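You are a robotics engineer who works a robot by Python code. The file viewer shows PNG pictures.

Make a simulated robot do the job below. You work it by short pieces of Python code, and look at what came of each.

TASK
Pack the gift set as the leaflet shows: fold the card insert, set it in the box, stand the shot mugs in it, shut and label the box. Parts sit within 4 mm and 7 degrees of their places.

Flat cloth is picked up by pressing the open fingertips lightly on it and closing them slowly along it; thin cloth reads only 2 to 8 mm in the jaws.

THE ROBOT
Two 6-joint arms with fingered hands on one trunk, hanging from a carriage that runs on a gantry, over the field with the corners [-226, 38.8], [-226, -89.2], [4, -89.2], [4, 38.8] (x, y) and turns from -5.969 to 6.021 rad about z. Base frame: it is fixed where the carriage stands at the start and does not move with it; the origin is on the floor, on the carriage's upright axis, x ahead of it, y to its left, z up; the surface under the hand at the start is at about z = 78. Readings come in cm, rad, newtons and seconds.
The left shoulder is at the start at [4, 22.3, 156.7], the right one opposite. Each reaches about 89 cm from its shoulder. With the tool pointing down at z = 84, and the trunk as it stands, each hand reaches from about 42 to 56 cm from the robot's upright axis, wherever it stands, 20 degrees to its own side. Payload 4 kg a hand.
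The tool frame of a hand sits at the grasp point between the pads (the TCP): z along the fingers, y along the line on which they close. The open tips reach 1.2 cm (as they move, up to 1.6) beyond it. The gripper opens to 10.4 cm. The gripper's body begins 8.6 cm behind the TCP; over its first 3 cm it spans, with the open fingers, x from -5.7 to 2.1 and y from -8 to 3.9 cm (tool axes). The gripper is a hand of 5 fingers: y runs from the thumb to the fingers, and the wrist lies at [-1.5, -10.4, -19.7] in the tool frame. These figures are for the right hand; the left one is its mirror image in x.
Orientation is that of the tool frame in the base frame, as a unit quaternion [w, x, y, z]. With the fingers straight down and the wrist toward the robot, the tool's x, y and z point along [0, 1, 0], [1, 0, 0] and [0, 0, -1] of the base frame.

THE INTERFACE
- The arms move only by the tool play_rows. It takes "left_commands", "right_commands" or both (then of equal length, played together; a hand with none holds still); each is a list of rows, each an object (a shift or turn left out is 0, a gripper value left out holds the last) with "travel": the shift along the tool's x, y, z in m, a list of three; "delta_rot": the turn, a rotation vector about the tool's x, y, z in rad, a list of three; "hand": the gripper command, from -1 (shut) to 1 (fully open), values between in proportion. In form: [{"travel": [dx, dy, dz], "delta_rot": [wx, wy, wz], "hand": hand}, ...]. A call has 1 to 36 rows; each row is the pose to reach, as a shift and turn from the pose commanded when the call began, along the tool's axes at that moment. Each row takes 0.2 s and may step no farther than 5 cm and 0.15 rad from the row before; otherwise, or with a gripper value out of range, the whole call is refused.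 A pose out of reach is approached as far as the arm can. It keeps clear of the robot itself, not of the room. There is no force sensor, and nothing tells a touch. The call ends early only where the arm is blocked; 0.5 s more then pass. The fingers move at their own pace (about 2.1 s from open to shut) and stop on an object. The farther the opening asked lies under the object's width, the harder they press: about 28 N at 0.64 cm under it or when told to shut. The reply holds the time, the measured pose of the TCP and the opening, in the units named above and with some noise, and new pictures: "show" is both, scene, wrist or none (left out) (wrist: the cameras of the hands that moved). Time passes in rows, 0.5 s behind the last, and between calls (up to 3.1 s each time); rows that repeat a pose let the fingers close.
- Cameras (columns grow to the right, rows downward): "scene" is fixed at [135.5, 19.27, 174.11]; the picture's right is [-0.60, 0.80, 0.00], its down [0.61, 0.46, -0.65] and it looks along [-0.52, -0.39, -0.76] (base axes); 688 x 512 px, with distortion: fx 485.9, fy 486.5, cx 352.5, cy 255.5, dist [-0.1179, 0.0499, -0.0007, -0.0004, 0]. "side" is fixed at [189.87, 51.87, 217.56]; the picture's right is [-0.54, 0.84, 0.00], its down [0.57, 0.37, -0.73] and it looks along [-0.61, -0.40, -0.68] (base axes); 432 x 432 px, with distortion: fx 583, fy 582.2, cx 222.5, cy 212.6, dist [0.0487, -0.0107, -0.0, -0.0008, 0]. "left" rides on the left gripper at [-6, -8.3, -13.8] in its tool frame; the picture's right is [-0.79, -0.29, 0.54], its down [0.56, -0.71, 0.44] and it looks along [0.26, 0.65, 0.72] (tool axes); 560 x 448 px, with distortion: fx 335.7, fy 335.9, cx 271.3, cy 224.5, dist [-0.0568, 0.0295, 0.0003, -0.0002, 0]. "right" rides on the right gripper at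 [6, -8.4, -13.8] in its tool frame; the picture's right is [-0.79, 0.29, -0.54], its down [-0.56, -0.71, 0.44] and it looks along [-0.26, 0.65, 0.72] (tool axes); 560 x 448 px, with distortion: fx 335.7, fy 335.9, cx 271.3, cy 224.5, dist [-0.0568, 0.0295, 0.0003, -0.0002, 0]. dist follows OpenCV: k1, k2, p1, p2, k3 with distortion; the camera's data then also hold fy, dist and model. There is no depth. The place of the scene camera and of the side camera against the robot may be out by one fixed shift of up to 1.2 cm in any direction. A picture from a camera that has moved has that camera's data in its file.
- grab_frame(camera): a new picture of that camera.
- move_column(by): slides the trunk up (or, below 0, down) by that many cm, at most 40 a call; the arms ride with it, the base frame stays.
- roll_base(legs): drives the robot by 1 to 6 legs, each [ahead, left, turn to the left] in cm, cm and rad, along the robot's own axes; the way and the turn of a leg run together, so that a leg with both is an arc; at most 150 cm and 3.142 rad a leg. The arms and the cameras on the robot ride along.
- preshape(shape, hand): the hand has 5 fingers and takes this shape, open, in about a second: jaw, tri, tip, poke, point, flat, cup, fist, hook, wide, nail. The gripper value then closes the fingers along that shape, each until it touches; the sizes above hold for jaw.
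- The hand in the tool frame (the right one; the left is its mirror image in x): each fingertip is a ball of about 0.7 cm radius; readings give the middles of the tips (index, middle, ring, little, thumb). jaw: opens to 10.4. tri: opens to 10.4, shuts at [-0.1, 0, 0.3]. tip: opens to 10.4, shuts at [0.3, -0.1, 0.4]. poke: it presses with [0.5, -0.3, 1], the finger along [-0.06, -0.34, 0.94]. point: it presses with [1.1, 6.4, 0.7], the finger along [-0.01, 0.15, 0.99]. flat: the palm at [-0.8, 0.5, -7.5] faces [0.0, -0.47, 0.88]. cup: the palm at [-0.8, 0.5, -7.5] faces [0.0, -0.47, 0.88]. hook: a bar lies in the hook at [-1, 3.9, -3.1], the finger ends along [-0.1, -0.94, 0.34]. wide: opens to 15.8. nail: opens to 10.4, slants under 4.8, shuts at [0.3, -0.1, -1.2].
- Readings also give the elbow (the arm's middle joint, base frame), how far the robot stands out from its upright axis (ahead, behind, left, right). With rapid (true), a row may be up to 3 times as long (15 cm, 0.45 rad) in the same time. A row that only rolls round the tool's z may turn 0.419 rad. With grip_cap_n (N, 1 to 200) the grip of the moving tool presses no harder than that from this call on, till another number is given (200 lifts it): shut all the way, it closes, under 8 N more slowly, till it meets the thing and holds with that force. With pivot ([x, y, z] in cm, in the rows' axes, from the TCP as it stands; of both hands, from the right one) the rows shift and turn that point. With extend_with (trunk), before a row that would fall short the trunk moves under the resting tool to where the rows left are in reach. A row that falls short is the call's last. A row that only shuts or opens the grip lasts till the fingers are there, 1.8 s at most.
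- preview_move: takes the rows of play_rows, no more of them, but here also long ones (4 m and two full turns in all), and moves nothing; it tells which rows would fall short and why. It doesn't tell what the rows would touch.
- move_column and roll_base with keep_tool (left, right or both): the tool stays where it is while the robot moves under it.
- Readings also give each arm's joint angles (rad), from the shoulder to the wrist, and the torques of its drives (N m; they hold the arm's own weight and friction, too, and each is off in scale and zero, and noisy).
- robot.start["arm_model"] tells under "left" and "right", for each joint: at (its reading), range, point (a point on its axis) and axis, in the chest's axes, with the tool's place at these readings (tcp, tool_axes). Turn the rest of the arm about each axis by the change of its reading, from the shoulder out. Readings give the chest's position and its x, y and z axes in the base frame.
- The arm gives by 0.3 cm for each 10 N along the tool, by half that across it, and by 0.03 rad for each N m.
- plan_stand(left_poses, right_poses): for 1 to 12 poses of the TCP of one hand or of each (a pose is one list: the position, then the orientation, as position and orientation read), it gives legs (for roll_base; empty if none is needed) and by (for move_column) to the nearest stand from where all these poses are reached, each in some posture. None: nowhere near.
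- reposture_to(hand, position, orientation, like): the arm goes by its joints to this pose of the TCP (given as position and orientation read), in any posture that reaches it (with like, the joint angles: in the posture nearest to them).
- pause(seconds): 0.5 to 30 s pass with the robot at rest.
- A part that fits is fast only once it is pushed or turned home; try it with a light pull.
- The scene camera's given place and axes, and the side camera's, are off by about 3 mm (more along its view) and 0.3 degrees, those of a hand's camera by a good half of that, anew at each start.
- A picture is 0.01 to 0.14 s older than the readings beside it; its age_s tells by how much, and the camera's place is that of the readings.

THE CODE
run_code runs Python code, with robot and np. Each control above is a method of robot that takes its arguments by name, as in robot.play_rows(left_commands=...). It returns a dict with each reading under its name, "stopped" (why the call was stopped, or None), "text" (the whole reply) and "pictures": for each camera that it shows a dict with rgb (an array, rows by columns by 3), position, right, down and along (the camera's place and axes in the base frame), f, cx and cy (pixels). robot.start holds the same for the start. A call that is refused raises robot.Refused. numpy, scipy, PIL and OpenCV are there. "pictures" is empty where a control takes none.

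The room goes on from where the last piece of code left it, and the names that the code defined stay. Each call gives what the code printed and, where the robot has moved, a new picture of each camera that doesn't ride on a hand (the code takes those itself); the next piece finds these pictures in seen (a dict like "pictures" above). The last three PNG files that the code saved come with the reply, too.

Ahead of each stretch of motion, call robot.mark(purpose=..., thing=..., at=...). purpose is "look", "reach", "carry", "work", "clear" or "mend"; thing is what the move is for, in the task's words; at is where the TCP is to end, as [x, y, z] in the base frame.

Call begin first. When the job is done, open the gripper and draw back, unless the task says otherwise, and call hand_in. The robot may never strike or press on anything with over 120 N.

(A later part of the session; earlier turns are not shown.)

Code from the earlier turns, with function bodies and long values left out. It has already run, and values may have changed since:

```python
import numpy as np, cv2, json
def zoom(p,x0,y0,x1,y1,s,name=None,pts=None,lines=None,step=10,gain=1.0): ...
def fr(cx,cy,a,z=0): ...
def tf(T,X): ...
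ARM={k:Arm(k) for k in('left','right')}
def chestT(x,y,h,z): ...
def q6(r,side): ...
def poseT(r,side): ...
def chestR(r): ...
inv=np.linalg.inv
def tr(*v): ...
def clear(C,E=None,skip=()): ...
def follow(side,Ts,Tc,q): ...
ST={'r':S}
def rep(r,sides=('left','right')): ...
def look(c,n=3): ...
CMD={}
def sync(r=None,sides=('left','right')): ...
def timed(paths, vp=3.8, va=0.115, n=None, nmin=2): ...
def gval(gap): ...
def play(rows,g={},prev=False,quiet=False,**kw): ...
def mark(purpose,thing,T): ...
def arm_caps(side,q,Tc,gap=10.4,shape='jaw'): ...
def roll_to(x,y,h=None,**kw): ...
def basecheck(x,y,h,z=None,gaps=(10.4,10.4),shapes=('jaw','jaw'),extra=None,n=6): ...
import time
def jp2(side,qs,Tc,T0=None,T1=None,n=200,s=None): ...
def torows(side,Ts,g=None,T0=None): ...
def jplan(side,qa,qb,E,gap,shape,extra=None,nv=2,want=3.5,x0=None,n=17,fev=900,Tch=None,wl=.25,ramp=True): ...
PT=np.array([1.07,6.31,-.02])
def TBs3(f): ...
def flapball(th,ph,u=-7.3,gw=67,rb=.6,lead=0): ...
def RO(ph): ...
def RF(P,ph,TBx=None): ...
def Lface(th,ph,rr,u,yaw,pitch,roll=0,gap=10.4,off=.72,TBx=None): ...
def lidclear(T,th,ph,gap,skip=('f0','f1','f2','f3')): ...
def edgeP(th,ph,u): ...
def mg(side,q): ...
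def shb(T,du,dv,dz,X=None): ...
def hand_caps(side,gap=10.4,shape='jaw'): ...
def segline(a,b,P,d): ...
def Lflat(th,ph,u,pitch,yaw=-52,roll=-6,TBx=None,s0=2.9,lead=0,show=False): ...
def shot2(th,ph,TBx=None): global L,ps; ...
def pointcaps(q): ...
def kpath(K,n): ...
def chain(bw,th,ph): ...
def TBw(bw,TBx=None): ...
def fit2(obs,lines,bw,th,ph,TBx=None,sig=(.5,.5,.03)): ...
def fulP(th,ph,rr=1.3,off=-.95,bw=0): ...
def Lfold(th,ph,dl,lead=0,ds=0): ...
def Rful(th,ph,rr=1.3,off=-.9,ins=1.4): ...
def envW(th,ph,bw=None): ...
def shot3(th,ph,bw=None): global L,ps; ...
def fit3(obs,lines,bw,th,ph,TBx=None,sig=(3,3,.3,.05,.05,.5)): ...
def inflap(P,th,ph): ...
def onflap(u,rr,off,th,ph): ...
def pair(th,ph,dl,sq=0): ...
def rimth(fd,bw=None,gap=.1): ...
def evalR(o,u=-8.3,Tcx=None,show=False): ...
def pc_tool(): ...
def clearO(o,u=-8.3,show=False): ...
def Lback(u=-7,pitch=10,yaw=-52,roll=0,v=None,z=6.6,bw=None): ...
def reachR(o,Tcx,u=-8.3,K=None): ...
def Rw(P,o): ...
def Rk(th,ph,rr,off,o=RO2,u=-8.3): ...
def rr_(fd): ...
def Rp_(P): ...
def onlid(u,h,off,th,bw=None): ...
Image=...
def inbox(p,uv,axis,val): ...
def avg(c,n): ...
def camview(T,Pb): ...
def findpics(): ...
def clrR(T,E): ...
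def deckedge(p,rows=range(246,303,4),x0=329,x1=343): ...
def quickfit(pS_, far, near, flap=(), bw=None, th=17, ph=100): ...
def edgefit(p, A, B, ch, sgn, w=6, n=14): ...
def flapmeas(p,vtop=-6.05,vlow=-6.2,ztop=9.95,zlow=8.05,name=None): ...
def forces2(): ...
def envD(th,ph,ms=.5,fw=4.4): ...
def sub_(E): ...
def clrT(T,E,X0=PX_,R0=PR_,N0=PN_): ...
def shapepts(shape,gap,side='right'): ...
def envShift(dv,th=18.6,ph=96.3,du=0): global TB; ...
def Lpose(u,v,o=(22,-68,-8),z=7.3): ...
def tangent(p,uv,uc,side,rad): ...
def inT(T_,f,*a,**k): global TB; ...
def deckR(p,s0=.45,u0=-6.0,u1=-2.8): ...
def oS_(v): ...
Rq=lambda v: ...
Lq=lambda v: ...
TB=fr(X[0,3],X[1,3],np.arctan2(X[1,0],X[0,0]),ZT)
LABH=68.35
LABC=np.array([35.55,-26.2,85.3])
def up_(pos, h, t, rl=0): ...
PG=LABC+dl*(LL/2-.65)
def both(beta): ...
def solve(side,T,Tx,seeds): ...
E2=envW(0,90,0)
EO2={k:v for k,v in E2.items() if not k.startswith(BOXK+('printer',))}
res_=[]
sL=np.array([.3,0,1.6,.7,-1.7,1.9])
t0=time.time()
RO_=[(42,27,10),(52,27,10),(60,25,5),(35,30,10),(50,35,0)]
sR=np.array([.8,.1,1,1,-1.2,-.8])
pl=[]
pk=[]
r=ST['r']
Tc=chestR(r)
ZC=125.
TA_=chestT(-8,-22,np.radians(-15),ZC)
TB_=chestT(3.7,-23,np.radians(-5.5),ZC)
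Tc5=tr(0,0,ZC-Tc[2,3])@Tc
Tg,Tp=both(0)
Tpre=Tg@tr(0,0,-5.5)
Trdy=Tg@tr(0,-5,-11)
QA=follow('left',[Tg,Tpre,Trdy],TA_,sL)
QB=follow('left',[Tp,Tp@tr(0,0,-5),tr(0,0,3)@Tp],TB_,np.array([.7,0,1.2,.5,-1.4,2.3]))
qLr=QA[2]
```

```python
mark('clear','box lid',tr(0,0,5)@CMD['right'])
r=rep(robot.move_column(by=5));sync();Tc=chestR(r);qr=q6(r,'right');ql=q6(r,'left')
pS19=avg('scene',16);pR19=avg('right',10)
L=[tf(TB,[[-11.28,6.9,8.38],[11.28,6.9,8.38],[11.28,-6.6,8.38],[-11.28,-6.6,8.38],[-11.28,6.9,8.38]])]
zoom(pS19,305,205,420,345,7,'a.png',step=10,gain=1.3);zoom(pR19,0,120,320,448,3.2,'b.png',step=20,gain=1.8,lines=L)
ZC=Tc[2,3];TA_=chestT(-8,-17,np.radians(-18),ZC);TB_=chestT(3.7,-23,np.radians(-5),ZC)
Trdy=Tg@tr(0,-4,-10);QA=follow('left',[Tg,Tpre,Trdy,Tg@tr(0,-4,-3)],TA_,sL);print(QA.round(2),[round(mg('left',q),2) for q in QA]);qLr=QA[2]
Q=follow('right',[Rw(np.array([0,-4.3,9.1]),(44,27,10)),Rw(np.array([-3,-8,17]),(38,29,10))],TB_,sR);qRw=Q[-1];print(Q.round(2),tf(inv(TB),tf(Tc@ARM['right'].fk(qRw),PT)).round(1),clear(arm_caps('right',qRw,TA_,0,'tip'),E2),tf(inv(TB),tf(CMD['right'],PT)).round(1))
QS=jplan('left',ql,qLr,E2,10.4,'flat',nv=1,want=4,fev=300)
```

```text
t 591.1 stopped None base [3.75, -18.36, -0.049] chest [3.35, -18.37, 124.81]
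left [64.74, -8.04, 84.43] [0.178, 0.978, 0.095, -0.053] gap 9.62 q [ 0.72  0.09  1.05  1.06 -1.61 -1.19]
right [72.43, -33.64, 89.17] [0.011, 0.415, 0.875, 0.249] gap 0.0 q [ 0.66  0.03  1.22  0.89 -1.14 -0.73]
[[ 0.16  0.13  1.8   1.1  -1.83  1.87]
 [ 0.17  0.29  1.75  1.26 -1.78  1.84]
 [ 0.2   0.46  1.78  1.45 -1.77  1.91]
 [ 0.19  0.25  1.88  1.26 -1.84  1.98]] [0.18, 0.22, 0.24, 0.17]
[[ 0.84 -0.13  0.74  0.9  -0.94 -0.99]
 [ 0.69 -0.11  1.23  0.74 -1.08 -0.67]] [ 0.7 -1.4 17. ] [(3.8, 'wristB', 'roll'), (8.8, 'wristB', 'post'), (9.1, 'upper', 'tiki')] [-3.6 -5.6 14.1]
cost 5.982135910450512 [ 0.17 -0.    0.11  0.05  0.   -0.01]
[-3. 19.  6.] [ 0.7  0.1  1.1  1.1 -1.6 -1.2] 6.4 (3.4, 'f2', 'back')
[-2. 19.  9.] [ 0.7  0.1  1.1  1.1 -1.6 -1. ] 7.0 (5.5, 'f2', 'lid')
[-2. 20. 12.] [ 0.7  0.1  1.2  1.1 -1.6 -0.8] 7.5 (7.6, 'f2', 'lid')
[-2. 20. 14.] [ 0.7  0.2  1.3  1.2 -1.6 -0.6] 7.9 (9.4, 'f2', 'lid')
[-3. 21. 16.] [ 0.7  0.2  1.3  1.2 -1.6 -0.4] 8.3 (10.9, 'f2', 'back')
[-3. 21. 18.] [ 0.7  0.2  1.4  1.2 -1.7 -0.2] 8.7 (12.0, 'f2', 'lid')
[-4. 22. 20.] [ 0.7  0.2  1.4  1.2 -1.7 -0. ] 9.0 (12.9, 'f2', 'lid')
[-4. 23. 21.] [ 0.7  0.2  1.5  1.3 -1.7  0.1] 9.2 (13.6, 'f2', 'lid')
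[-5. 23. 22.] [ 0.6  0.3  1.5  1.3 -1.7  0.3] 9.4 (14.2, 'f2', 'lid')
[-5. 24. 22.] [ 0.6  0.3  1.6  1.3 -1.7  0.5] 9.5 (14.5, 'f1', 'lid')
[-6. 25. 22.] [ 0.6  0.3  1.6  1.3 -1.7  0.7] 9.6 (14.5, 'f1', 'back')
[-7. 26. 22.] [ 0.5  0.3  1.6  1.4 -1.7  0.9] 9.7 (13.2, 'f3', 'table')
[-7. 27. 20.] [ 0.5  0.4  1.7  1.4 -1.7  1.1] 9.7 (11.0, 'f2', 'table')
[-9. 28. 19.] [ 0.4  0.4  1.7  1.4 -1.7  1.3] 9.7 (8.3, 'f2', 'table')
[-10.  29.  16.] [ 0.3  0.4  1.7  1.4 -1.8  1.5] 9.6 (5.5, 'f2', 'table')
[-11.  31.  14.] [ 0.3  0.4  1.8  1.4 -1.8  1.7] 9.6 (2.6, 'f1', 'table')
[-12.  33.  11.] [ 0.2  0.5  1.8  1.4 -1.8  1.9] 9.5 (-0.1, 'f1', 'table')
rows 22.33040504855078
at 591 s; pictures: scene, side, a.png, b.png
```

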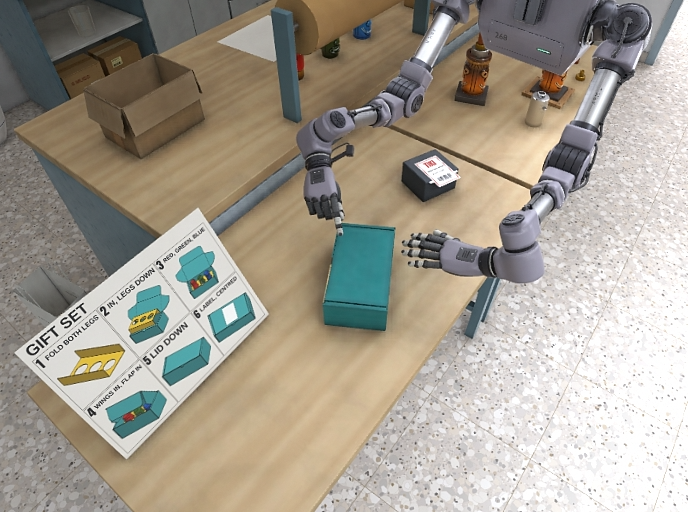

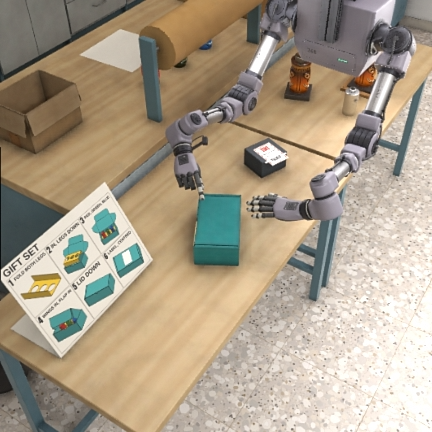

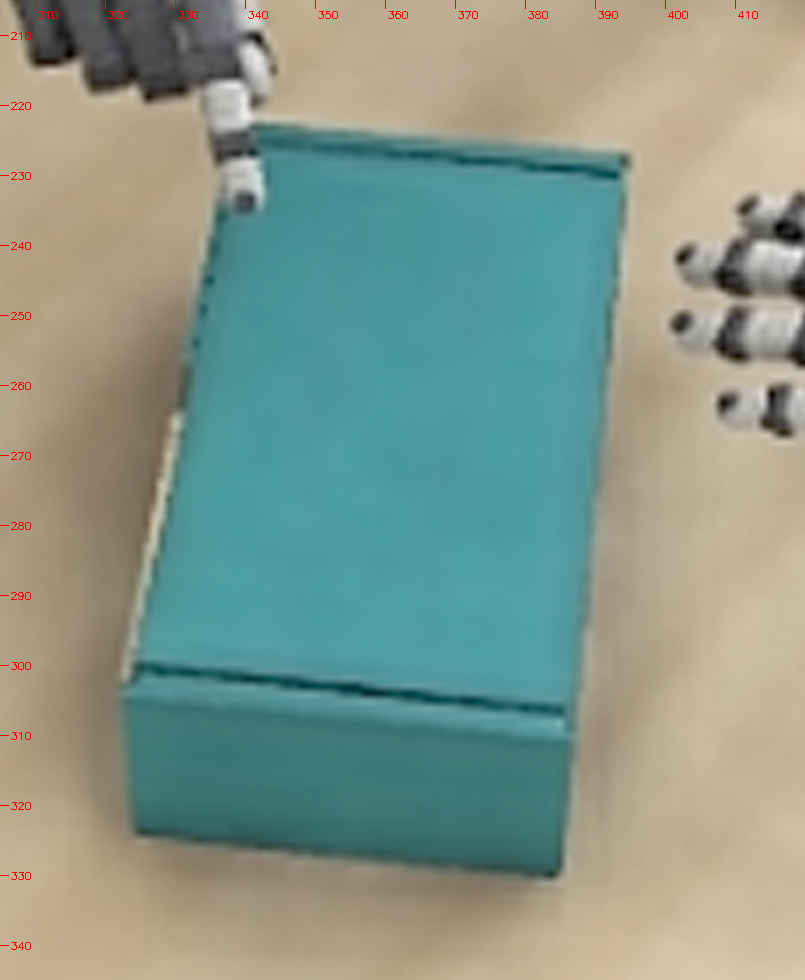

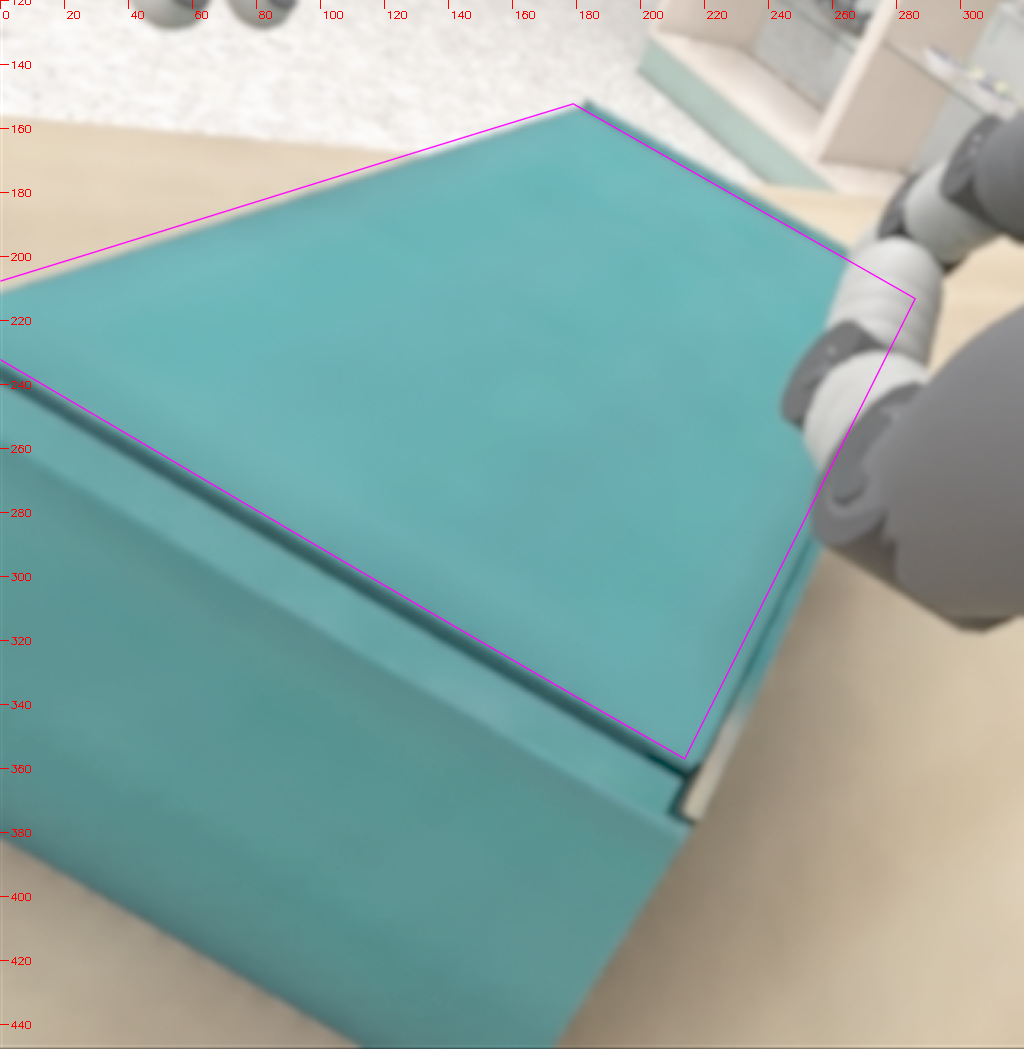

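```python
import inspect
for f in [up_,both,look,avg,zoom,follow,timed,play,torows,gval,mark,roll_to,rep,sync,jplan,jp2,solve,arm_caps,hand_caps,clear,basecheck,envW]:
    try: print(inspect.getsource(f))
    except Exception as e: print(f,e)
```

```text
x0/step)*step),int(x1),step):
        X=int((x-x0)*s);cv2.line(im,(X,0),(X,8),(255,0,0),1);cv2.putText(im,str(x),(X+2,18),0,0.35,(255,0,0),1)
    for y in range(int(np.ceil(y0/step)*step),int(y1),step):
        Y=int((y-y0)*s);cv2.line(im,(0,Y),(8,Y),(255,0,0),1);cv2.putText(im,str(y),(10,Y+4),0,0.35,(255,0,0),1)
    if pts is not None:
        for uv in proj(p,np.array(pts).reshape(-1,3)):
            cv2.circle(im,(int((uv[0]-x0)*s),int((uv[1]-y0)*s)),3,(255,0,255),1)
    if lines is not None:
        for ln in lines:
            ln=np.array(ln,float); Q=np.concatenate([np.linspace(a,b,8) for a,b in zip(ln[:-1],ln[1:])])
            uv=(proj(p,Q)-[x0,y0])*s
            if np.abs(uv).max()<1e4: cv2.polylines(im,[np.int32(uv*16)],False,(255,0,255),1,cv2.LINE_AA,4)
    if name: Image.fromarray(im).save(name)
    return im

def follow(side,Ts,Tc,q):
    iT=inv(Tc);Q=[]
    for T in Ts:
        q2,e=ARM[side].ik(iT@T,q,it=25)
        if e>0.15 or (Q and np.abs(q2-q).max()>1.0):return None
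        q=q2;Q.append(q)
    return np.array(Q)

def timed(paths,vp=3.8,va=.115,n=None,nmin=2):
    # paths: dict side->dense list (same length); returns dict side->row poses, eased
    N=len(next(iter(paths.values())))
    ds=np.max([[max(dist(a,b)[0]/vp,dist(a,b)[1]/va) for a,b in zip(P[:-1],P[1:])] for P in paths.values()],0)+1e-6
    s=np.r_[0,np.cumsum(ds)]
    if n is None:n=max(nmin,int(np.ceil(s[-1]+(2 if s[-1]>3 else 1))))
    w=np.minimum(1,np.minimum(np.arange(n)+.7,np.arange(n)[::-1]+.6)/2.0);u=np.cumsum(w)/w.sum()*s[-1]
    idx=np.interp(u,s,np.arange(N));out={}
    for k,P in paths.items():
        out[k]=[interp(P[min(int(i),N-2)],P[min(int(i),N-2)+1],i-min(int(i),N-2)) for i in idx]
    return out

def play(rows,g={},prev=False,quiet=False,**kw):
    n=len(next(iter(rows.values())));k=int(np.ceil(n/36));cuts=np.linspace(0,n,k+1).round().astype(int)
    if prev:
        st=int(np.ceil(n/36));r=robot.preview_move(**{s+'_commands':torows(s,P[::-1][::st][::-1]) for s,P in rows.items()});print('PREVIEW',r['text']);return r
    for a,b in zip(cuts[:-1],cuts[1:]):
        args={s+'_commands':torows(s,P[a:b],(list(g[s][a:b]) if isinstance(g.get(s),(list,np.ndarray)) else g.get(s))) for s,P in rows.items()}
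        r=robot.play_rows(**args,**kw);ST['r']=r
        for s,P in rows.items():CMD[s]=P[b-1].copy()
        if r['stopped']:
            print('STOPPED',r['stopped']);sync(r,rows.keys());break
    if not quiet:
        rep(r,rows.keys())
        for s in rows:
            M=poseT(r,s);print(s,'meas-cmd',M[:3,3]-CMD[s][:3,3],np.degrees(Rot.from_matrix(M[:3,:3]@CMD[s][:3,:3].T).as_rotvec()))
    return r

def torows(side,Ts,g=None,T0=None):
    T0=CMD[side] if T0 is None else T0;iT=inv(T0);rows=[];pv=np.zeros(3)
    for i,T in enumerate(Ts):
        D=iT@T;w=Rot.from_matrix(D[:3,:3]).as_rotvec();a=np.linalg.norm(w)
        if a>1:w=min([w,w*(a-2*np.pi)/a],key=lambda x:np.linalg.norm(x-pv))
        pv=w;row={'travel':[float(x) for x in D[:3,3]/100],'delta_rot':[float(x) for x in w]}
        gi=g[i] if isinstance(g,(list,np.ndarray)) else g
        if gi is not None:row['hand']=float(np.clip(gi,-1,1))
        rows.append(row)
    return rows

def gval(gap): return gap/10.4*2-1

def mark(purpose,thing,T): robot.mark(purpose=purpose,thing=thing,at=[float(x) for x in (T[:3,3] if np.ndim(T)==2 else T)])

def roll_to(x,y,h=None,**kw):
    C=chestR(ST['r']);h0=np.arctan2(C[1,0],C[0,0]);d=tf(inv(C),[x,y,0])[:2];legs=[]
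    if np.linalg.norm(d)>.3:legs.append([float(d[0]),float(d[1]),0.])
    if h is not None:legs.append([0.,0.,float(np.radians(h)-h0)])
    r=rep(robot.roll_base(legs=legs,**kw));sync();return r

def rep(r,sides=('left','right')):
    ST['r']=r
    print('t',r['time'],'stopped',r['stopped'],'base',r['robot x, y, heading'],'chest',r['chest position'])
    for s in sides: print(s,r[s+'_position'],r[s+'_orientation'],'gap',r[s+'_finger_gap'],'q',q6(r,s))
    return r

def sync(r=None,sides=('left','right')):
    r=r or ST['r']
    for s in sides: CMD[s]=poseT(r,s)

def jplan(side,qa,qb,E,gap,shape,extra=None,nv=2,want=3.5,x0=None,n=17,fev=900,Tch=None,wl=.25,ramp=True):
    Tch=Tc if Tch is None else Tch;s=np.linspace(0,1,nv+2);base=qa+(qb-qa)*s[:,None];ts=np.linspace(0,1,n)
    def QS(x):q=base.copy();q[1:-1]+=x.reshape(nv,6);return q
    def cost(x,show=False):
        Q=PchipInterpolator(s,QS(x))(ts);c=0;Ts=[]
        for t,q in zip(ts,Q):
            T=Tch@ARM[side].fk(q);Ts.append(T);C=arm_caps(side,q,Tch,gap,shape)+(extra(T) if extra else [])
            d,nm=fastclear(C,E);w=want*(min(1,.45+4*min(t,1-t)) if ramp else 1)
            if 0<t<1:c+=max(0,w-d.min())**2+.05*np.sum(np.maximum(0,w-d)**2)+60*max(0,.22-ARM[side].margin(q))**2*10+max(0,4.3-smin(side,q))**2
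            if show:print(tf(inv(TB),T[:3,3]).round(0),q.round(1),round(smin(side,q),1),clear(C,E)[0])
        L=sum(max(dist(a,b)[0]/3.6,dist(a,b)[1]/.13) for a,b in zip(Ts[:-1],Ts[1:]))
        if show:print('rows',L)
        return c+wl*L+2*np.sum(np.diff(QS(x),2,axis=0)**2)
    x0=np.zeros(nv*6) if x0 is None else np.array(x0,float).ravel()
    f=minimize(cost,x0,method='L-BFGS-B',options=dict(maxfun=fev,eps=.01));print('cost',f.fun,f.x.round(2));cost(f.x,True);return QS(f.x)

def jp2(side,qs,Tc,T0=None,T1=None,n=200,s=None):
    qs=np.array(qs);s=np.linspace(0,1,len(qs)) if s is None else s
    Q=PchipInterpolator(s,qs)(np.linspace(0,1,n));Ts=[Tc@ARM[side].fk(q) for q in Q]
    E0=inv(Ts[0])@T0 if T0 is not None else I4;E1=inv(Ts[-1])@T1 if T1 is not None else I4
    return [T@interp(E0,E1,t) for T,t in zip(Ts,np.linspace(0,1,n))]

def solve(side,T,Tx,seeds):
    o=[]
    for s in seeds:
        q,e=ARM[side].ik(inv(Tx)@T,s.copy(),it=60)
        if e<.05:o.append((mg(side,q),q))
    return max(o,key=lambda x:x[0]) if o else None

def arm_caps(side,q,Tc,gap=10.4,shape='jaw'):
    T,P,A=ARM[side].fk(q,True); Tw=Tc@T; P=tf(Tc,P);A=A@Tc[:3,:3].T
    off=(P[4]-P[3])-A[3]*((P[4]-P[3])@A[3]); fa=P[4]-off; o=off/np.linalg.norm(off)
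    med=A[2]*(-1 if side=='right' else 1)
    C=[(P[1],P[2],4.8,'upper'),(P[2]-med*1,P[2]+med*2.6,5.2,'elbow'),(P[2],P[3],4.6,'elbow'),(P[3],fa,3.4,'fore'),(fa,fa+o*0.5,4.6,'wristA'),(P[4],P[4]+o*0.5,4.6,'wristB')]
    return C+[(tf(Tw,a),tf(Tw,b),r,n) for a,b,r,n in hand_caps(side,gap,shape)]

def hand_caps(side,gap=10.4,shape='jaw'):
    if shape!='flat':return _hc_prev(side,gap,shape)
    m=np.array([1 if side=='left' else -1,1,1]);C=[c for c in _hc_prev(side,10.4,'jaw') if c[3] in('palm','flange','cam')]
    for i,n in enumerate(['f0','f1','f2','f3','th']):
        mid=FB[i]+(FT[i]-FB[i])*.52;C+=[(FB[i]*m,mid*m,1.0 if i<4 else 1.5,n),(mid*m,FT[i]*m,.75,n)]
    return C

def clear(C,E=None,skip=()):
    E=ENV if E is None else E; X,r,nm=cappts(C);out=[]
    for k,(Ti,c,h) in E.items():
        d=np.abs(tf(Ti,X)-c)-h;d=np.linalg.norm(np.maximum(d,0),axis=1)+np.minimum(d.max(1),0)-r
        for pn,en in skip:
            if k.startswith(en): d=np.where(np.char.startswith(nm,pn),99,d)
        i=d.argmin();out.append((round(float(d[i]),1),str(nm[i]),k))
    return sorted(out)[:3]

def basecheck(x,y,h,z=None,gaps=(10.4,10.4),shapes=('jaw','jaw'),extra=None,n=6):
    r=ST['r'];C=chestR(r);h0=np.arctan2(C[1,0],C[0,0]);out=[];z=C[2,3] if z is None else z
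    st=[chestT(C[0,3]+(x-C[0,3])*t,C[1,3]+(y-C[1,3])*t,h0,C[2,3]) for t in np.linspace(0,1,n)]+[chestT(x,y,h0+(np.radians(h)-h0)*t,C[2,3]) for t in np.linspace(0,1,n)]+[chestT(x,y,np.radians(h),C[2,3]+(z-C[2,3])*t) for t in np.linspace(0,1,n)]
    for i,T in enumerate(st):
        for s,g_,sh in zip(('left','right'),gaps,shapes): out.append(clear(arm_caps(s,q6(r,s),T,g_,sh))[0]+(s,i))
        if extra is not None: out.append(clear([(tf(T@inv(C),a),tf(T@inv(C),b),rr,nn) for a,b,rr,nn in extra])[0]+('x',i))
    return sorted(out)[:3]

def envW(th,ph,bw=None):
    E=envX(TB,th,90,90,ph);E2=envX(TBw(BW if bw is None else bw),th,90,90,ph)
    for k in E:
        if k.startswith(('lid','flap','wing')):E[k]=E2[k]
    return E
at 591 s; pictures: none, as the robot has not moved
```

```python
ps=look('scene','s.png');pl=look('left','l.png');pr=look('right','r.png')
print(robot.start.keys())
```

```text
Traceback (most recent call last):
  File "code474", line 1, in <module>
    ps=look('scene','s.png');pl=look('left','l.png');pr=look('right','r.png')
  File "code22", line 3, in look
    p=grab(c,n)
  File "code3", line 30, in grab
    ps=[robot.grab_frame(camera=c)['pictures'][c] for i in range(n)]
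                                                           ~~~~~^^^
TypeError: 'str' object cannot be interpreted as an integer
at 591 s; pictures: none, as the robot has not moved
```

```python
ps=avg('scene',8);pd=avg('side',8);pl=avg('left',4);pr=avg('right',4)
Image.fromarray(cv2.resize(ps['rgb'],None,fx=1.6,fy=1.6,interpolation=cv2.INTER_CUBIC)).save('s.png')
Image.fromarray(np.hstack([pl['rgb'],pr['rgb']])).save('lr.png')
Image.fromarray(cv2.resize(pd['rgb'],None,fx=2,fy=2,interpolation=cv2.INTER_CUBIC)).save('d.png')
print(ST['r']['text'])
```

```text
time: 591.1
left_position: [64.74, -8.04, 84.43]
left_orientation: [0.178, 0.978, 0.095, -0.053]
left_finger_gap: 9.62
left_shape: flat
left_fingertips: [[-1.45, 9.61, -2.5], [1.03, 10.64, -1.97], [3.53, 9.74, -2.42], [5.88, 7.49, -3.63], [-4.11, 5.74, -4.72]]
left_joint angles: [0.719, 0.086, 0.0, 1.054, 1.061, -1.609, -1.192]
left_joint torques: [17.99, -0.18, 1.7, 8.71, 0.72, -0.37, 0.22]
left_elbow: [33.43, 5.54, 100.95]
right_position: [72.43, -33.64, 89.17]
right_orientation: [0.011, 0.415, 0.875, 0.249]
right_finger_gap: 0.0
right_shape: point
right_fingertips: [[1.06, 6.31, 0.04], [-0.95, -0.8, -5.7], [-2.64, -1.01, -6.25], [-4.24, -1.1, -6.73], [1.73, 3.06, -2.66]]
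right_joint angles: [0.663, 0.026, 0.0, 1.216, 0.892, -1.141, -0.731]
right_joint torques: [20.86, 0.26, -0.56, 9.64, 0.15, 0.44, 0.17]
right_elbow: [29.95, -42.83, 99.59]
trunk travel left (down, up): [-42.2, 37.8]
robot x, y, heading: [3.75, -18.36, -0.049]
stands out: [74.3, 9.4, 35.0, 33.3]
chest position: [3.35, -18.37, 124.81]
chest axes: [[0.9989, -0.0471, -0.0002], [0.0471, 0.9989, 0.0], [0.0002, 0.0, 1.0]]
at 591 s; pictures: s.png, lr.png, d.png
```

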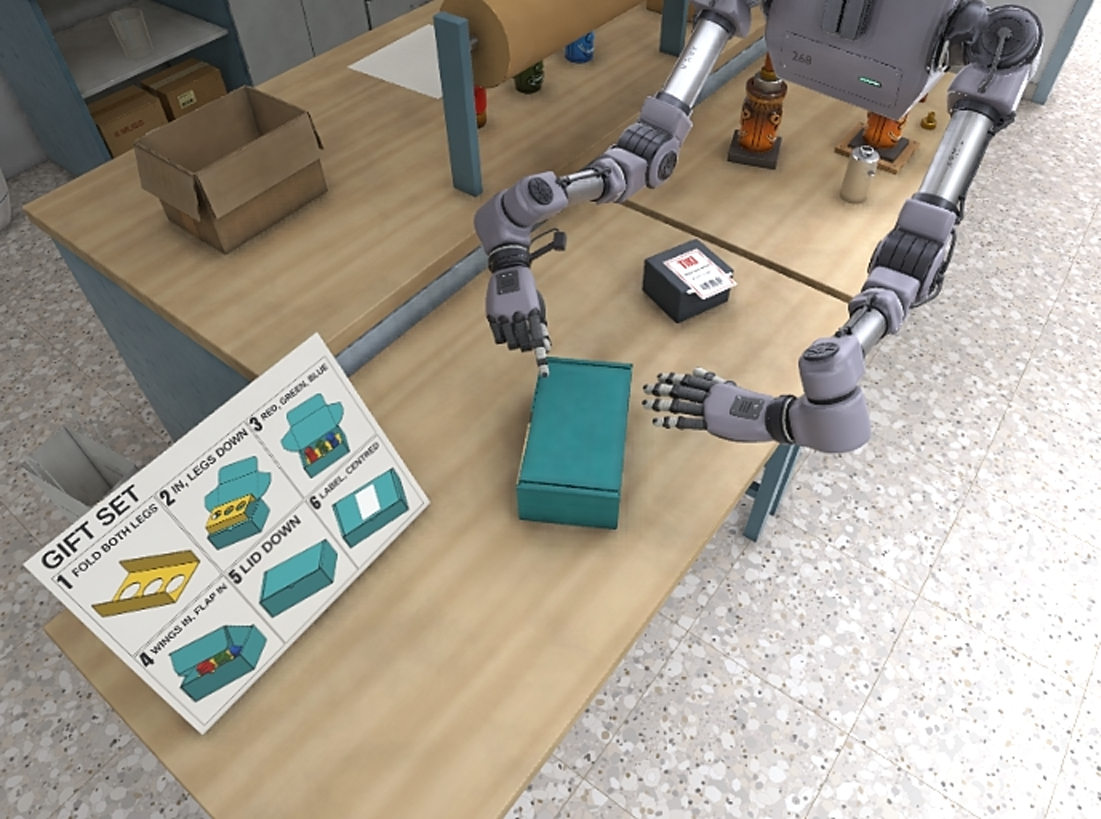

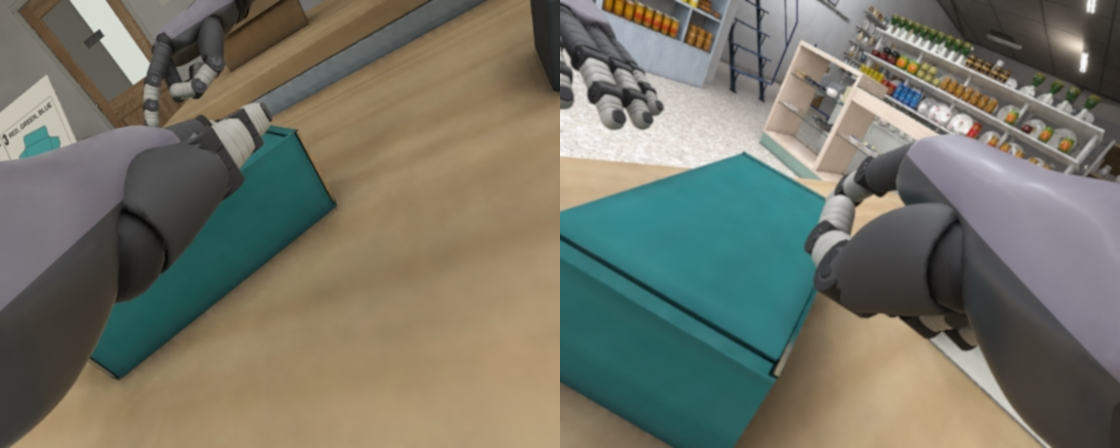

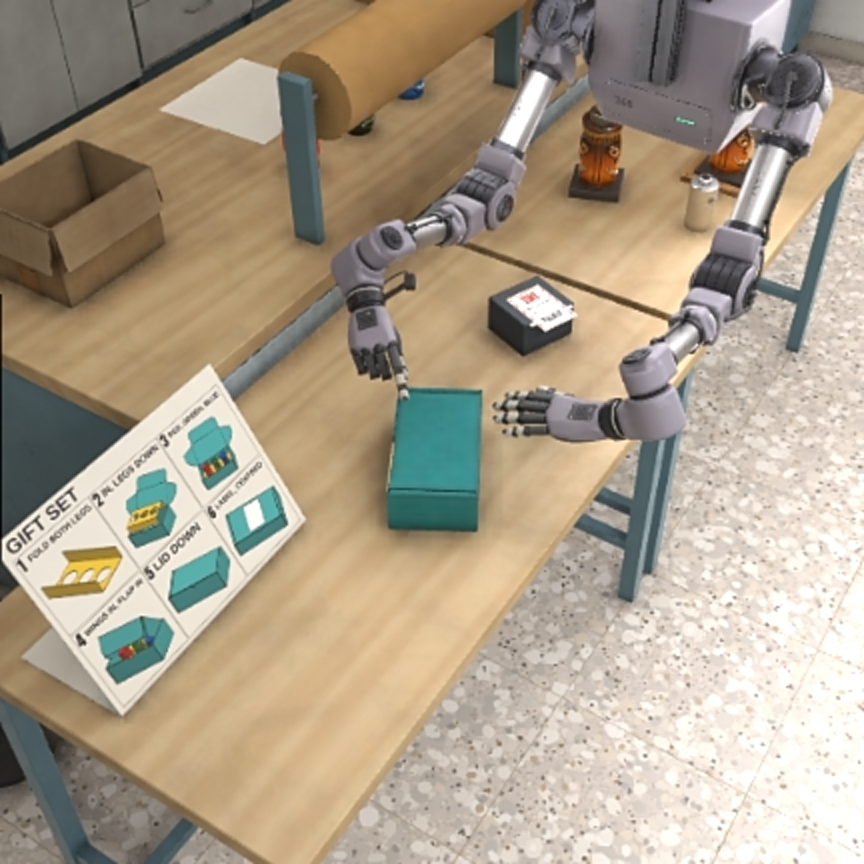

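```python
ps=avg('scene',24);pd=avg('side',24)
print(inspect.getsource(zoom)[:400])
a=zoom(ps,190,265,275,350,9,None,step=10);b=zoom(ps,390,135,475,220,9,None,step=10)
Image.fromarray(np.hstack([a,b])).save('a.png')
zoom(ps,305,205,415,345,7,'b.png',step=10)
print(Tg if 'Tg' in globals() else None,PG,TA_,TB_,qLr,qRw,sL,QS,sep='\n')
```

```text
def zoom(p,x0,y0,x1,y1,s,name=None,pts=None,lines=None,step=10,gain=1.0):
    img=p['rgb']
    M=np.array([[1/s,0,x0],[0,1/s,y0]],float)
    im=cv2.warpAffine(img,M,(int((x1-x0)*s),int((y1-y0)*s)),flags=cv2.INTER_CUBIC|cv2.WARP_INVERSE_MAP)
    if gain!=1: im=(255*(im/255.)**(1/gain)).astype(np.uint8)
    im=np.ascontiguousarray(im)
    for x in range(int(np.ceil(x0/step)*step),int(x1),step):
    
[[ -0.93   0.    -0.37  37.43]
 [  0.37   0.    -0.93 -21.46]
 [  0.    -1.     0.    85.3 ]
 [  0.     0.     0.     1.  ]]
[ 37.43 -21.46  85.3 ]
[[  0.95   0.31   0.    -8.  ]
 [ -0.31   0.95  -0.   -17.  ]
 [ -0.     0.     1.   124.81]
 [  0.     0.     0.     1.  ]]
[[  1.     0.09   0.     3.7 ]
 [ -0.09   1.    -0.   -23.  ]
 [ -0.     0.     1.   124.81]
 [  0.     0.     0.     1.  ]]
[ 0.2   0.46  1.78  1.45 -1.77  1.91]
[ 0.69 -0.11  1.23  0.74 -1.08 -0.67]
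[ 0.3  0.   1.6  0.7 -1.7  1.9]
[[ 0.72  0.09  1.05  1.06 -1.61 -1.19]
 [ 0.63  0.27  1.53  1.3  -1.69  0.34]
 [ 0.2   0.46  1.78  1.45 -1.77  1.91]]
at 591 s; pictures: a.png, b.png
```

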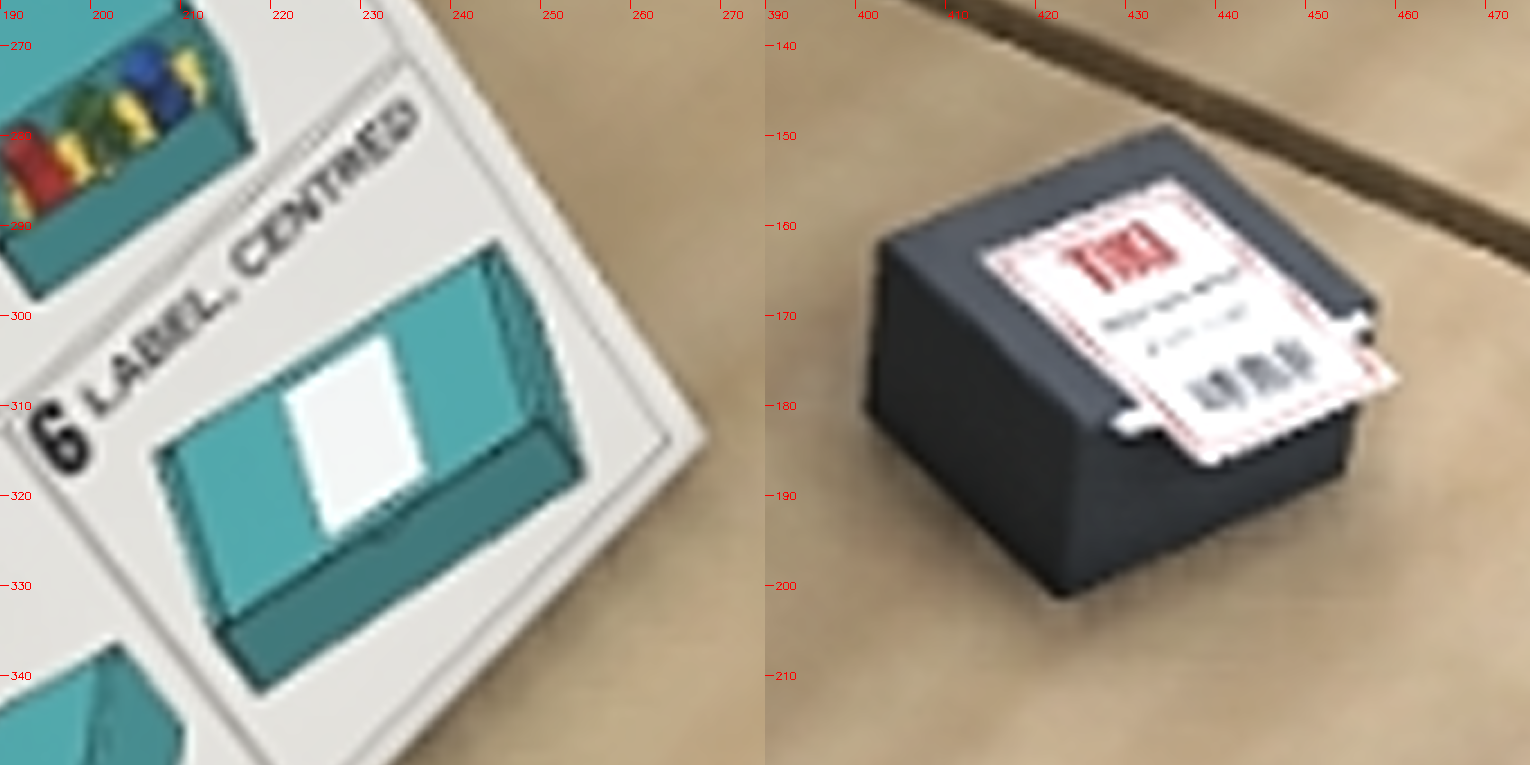

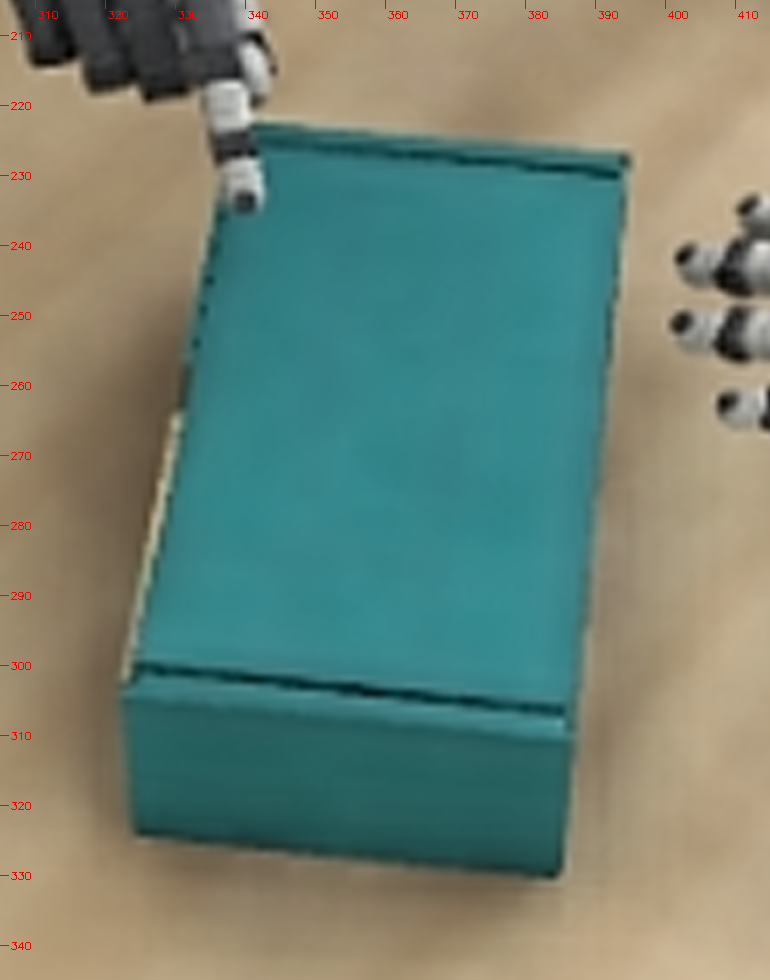

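```python
r=ST['r'];qL=q6(r,'left');qR=q6(r,'right')
E2=envW(0,90,0)
for sh in('flat','jaw'):print(sh,clear(arm_caps('left',qL,Tc,10.4,sh),E2))
print(poseT(r,'left').round(2))
Tg,Tp=both(0);Tpre=Tg@tr(0,0,-5.5);Trdy=Tg@tr(0,-4,-10)
for nm,T in(('g',Tg),('pre',Tpre),('rdy',Trdy),('rdy2',Tg@tr(0,-7,-12))):
    m,q=solve('left',T,TA_,[sL]);print(nm,round(m,2),q.round(2),clear(arm_caps('left',q,TA_,3.5,'jaw'),E2),'| at present stand',(Tc@ARM['left'].fk(q))[:3,3].round(1),clear(arm_caps('left',q,Tc,10.4,'jaw'),E2))
print(E2['printer'],E2['table'])
```

```text
flat [(3.4, 'f2', 'back'), (3.4, 'f2', 'lid'), (7.2, 'f0', 'wallN')]
jaw [(3.3, 'th', 'table'), (4.8, 'f2', 'back'), (4.9, 'f2', 'lid')]
[[ 0.98  0.2  -0.07 64.74]
 [ 0.17 -0.92 -0.36 -8.04]
 [-0.14  0.34 -0.93 84.43]
 [ 0.    0.    0.    1.  ]]
g 0.18 [ 0.16  0.13  1.8   1.1  -1.83  1.87] [(-2.0, 'f1', 'printer'), (2.3, 'f1', 'table'), (18.7, 'cam', 'back')] | at present stand [ 48.3 -10.7  85.3] [(0.5, 'f1', 'table'), (11.7, 'f2', 'printer'), (16.8, 'f0', 'back')]
pre 0.23 [ 0.17  0.29  1.75  1.26 -1.78  1.84] [(2.3, 'f1', 'table'), (3.5, 'f1', 'printer'), (21.1, 'cam', 'back')] | at present stand [48.9 -5.2 85.3] [(0.5, 'f1', 'table'), (17.0, 'f2', 'printer'), (20.5, 'f0', 'back')]
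rdy 0.24 [ 0.2   0.46  1.78  1.45 -1.77  1.91] [(6.3, 'f1', 'table'), (8.1, 'f1', 'printer'), (22.3, 'f0', 'back')] | at present stand [49.4 -0.8 89.3] [(4.5, 'f1', 'table'), (21.3, 'f2', 'printer'), (24.1, 'f0', 'back')]
rdy2 0.24 [ 0.22  0.56  1.81  1.55 -1.76  1.95] [(9.3, 'f1', 'table'), (10.7, 'f1', 'printer'), (22.8, 'f0', 'back')] | at present stand [49.7  1.2 92.3] [(7.5, 'f1', 'table'), (23.2, 'f2', 'printer'), (25.7, 'f0', 'back')]
(array([[  0.37,   0.93,   0.  ,  13.67],
       [ -0.93,   0.37,  -0.  ,  43.05],
       [  0.  ,   0.  ,   1.  , -78.1 ],
       [  0.  ,   0.  ,   0.  ,   1.  ]]), array([1.55, 0.  , 4.  ]), array([7.05, 6.  , 4.  ])) (array([[1., 0., 0., 0.],
       [0., 1., 0., 0.],
       [0., 0., 1., 0.],
       [0., 0., 0., 1.]]), array([ 29.75, -31.3 ,  72.05]), array([114.75,  32.2 ,   6.05]))
at 591 s; pictures: none, as the robot has not moved
```

```python
m,qLr=solve('left',Tg@tr(0,-5,-11),TA_,[sL]);print(qLr.round(2))
QS=jplan('left',qL,qLr,E2,7,'jaw',nv=1,want=4.5,fev=250)
PL=jp2('left',QS,Tc,T0=CMD['left']);PR=jp2('right',[qR,qRw],Tc,T0=CMD['right'])
rows=timed({'left':PL,'right':PR},vp=4,va=.135);print(len(rows['left']))
QL=follow('left',rows['left'],Tc,qL);QR=follow('right',rows['right'],Tc,qR)
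gaps=np.interp(np.arange(len(QL)),[0,4,len(QL)-3],[10.4,10.4,3.6])
for i in range(0,len(QL),2):print(i,QL[i].round(2),clear(arm_caps('left',QL[i],Tc,gaps[i],'jaw'),E2)[0],clear(arm_caps('right',QR[i],Tc,10.4,'point'),E2)[0])
```

```text
[ 0.21  0.5   1.79  1.49 -1.77  1.92]
cost 5.536210743639462 [ 0.01  0.    0.01 -0.01 -0.01 -0.  ]
[-3. 19.  6.] [ 0.7  0.1  1.1  1.1 -1.6 -1.2] 6.4 (3.9, 'th', 'table')
[-3. 20.  7.] [ 0.7  0.1  1.1  1.1 -1.6 -1. ] 6.8 (4.3, 'th', 'table')
[-4. 22.  7.] [ 0.7  0.1  1.1  1.1 -1.6 -0.8] 7.1 (4.9, 'th', 'table')
[-4. 23.  7.] [ 0.6  0.2  1.2  1.1 -1.6 -0.6] 7.4 (5.7, 'th', 'table')
[-5. 24.  8.] [ 0.6  0.2  1.2  1.2 -1.7 -0.4] 7.7 (5.5, 'f3', 'table')
[-6. 25.  9.] [ 0.6  0.2  1.3  1.2 -1.7 -0.2] 8.0 (5.1, 'f3', 'table')
[-6. 26.  9.] [ 0.5  0.2  1.3  1.2 -1.7 -0. ] 8.3 (4.8, 'f3', 'table')
[-7. 27. 10.] [ 0.5  0.3  1.4  1.2 -1.7  0.2] 8.5 (4.6, 'f3', 'table')
[-7. 28. 10.] [ 0.5  0.3  1.4  1.3 -1.7  0.4] 8.7 (4.5, 'f3', 'table')
[-8. 29. 11.] [ 0.4  0.3  1.5  1.3 -1.7  0.6] 8.9 (4.5, 'f3', 'table')
[-8. 30. 11.] [ 0.4  0.4  1.5  1.3 -1.7  0.7] 9.0 (4.6, 'f3', 'table')
[-9. 30. 12.] [ 0.4  0.4  1.6  1.3 -1.7  0.9] 9.1 (4.9, 'f3', 'table')
[-9. 31. 12.] [ 0.3  0.4  1.6  1.4 -1.7  1.1] 9.2 (5.3, 'f3', 'table')
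[-10.  32.  12.] [ 0.3  0.4  1.7  1.4 -1.7  1.3] 9.3 (5.8, 'f3', 'table')
[-10.  32.  12.] [ 0.3  0.5  1.7  1.4 -1.8  1.5] 9.3 (6.4, 'f3', 'table')
[-11.  33.  12.] [ 0.2  0.5  1.7  1.5 -1.8  1.7] 9.3 (6.8, 'f2', 'table')
[-12.  34.  12.] [ 0.2  0.5  1.8  1.5 -1.8  1.9] 9.2 (7.1, 'f1', 'table')
rows 22.13342169339151
24
0 [ 0.72  0.09  1.05  1.07 -1.61 -1.15] (3.4, 'th', 'table') (4.8, 'TH', 'front')
2 [ 0.68  0.13  1.12  1.1  -1.63 -0.9 ] (4.1, 'th', 'table') (5.0, 'TH', 'front')
4 [ 0.63  0.16  1.19  1.14 -1.64 -0.62] (5.3, 'th', 'table') (5.1, 'TH', 'lid')
6 [ 0.59  0.2   1.26  1.17 -1.66 -0.34] (5.3, 'f3', 'table') (5.3, 'TH', 'lid')
8 [ 0.54  0.24  1.32  1.21 -1.68 -0.06] (4.6, 'f3', 'table') (5.5, 'TH', 'lid')
10 [ 0.49  0.28  1.39  1.25 -1.69  0.22] (4.3, 'f3', 'table') (5.7, 'TH', 'lid')
12 [ 0.45  0.32  1.46  1.29 -1.7   0.5 ] (4.4, 'f3', 'table') (6.0, 'TH', 'lid')
14 [ 0.4   0.35  1.53  1.33 -1.72  0.78] (4.8, 'f3', 'table') (6.2, 'TH', 'lid')
16 [ 0.35  0.39  1.59  1.36 -1.73  1.06] (5.7, 'f3', 'table') (6.4, 'TH', 'lid')
18 [ 0.31  0.43  1.66  1.4  -1.74  1.34] (6.8, 'f3', 'table') (6.7, 'TH', 'lid')
20 [ 0.26  0.47  1.72  1.45 -1.76  1.63] (7.9, 'f2', 'table') (6.9, 'TH', 'lid')
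22 [ 0.22  0.5   1.78  1.48 -1.77  1.88] (8.1, 'f1', 'table') (7.2, 'TH', 'lid')
at 591 s; pictures: none, as the robot has not moved
```

```python
mark('reach','label',rows['left'][-1])
r=robot.preshape(shape='jaw',hand='left');ST['r']=r;print(r['left_finger_gap'],r['stopped'])
r=play(rows,g={'left':[gval(x) for x in gaps]});print('reach' in r['text'])
ENV=E2
print(basecheck(-8,-17,-18,gaps=(3.6,10.4),shapes=('jaw','point')))
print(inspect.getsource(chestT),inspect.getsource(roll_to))
```

```text
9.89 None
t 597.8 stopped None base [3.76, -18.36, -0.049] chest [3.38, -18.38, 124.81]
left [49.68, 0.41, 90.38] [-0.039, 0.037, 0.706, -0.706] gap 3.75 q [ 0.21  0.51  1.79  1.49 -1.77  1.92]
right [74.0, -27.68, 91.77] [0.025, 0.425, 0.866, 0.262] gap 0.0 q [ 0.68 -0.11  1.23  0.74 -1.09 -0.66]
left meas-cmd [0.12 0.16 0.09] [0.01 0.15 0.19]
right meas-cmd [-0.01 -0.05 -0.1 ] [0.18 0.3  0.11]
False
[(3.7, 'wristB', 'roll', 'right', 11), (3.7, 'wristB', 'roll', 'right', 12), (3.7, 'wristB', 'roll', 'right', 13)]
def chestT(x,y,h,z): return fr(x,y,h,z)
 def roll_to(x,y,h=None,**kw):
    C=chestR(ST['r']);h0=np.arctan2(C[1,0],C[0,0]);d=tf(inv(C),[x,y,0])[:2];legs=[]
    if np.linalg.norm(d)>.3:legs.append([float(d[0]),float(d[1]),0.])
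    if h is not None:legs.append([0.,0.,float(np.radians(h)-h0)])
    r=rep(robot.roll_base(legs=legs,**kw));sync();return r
at 598 s; pictures: scene, side
```

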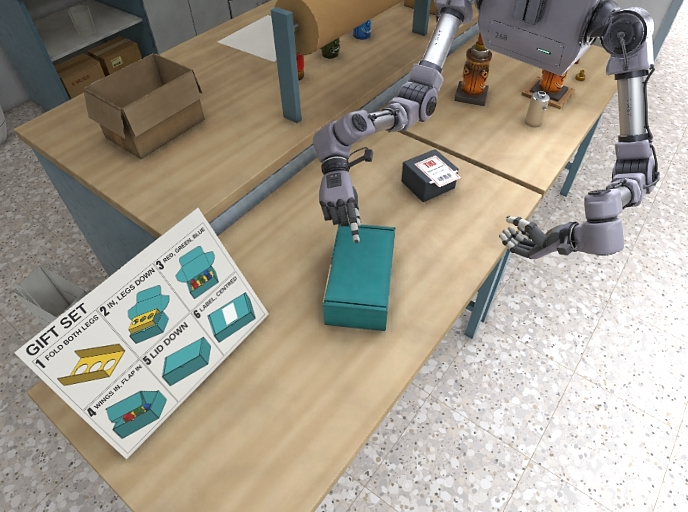

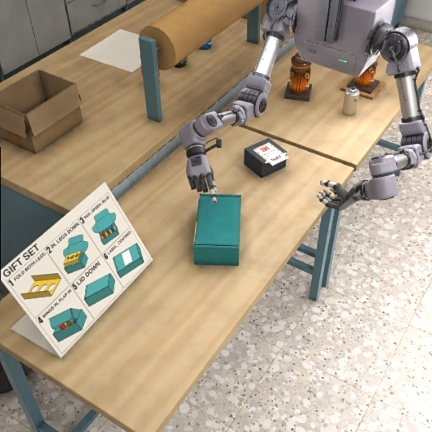

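```python
pl=avg('left',6);pr=avg('right',6);ps=avg('scene',16);pd=avg('side',16)
lid=[tf(TB,[[-11.28,-6.75,8.35],[11.28,-6.75,8.35],[11.28,6.85,8.35],[-11.28,6.85,8.35],[-11.28,-6.75,8.35]])]
Tlab=fr(*LABC[:2],np.radians(LABH),LABC[2])
rect=lambda T,a=11.5,b=7.7:tf(T,[[-a/2,-b/2,0],[a/2,-b/2,0],[a/2,b/2,0],[-a/2,b/2,0],[-a/2,-b/2,0]])
zoom(pl,0,0,560,448,2,'a.png',lines=lid+[rect(Tlab)],step=50);zoom(pr,0,0,560,448,2,'b.png',lines=lid+[rect(Tlab)],step=50)
OBS0=(pl,pr,ps,pd)
```

```text
at 598 s; pictures: a.png, b.png
```

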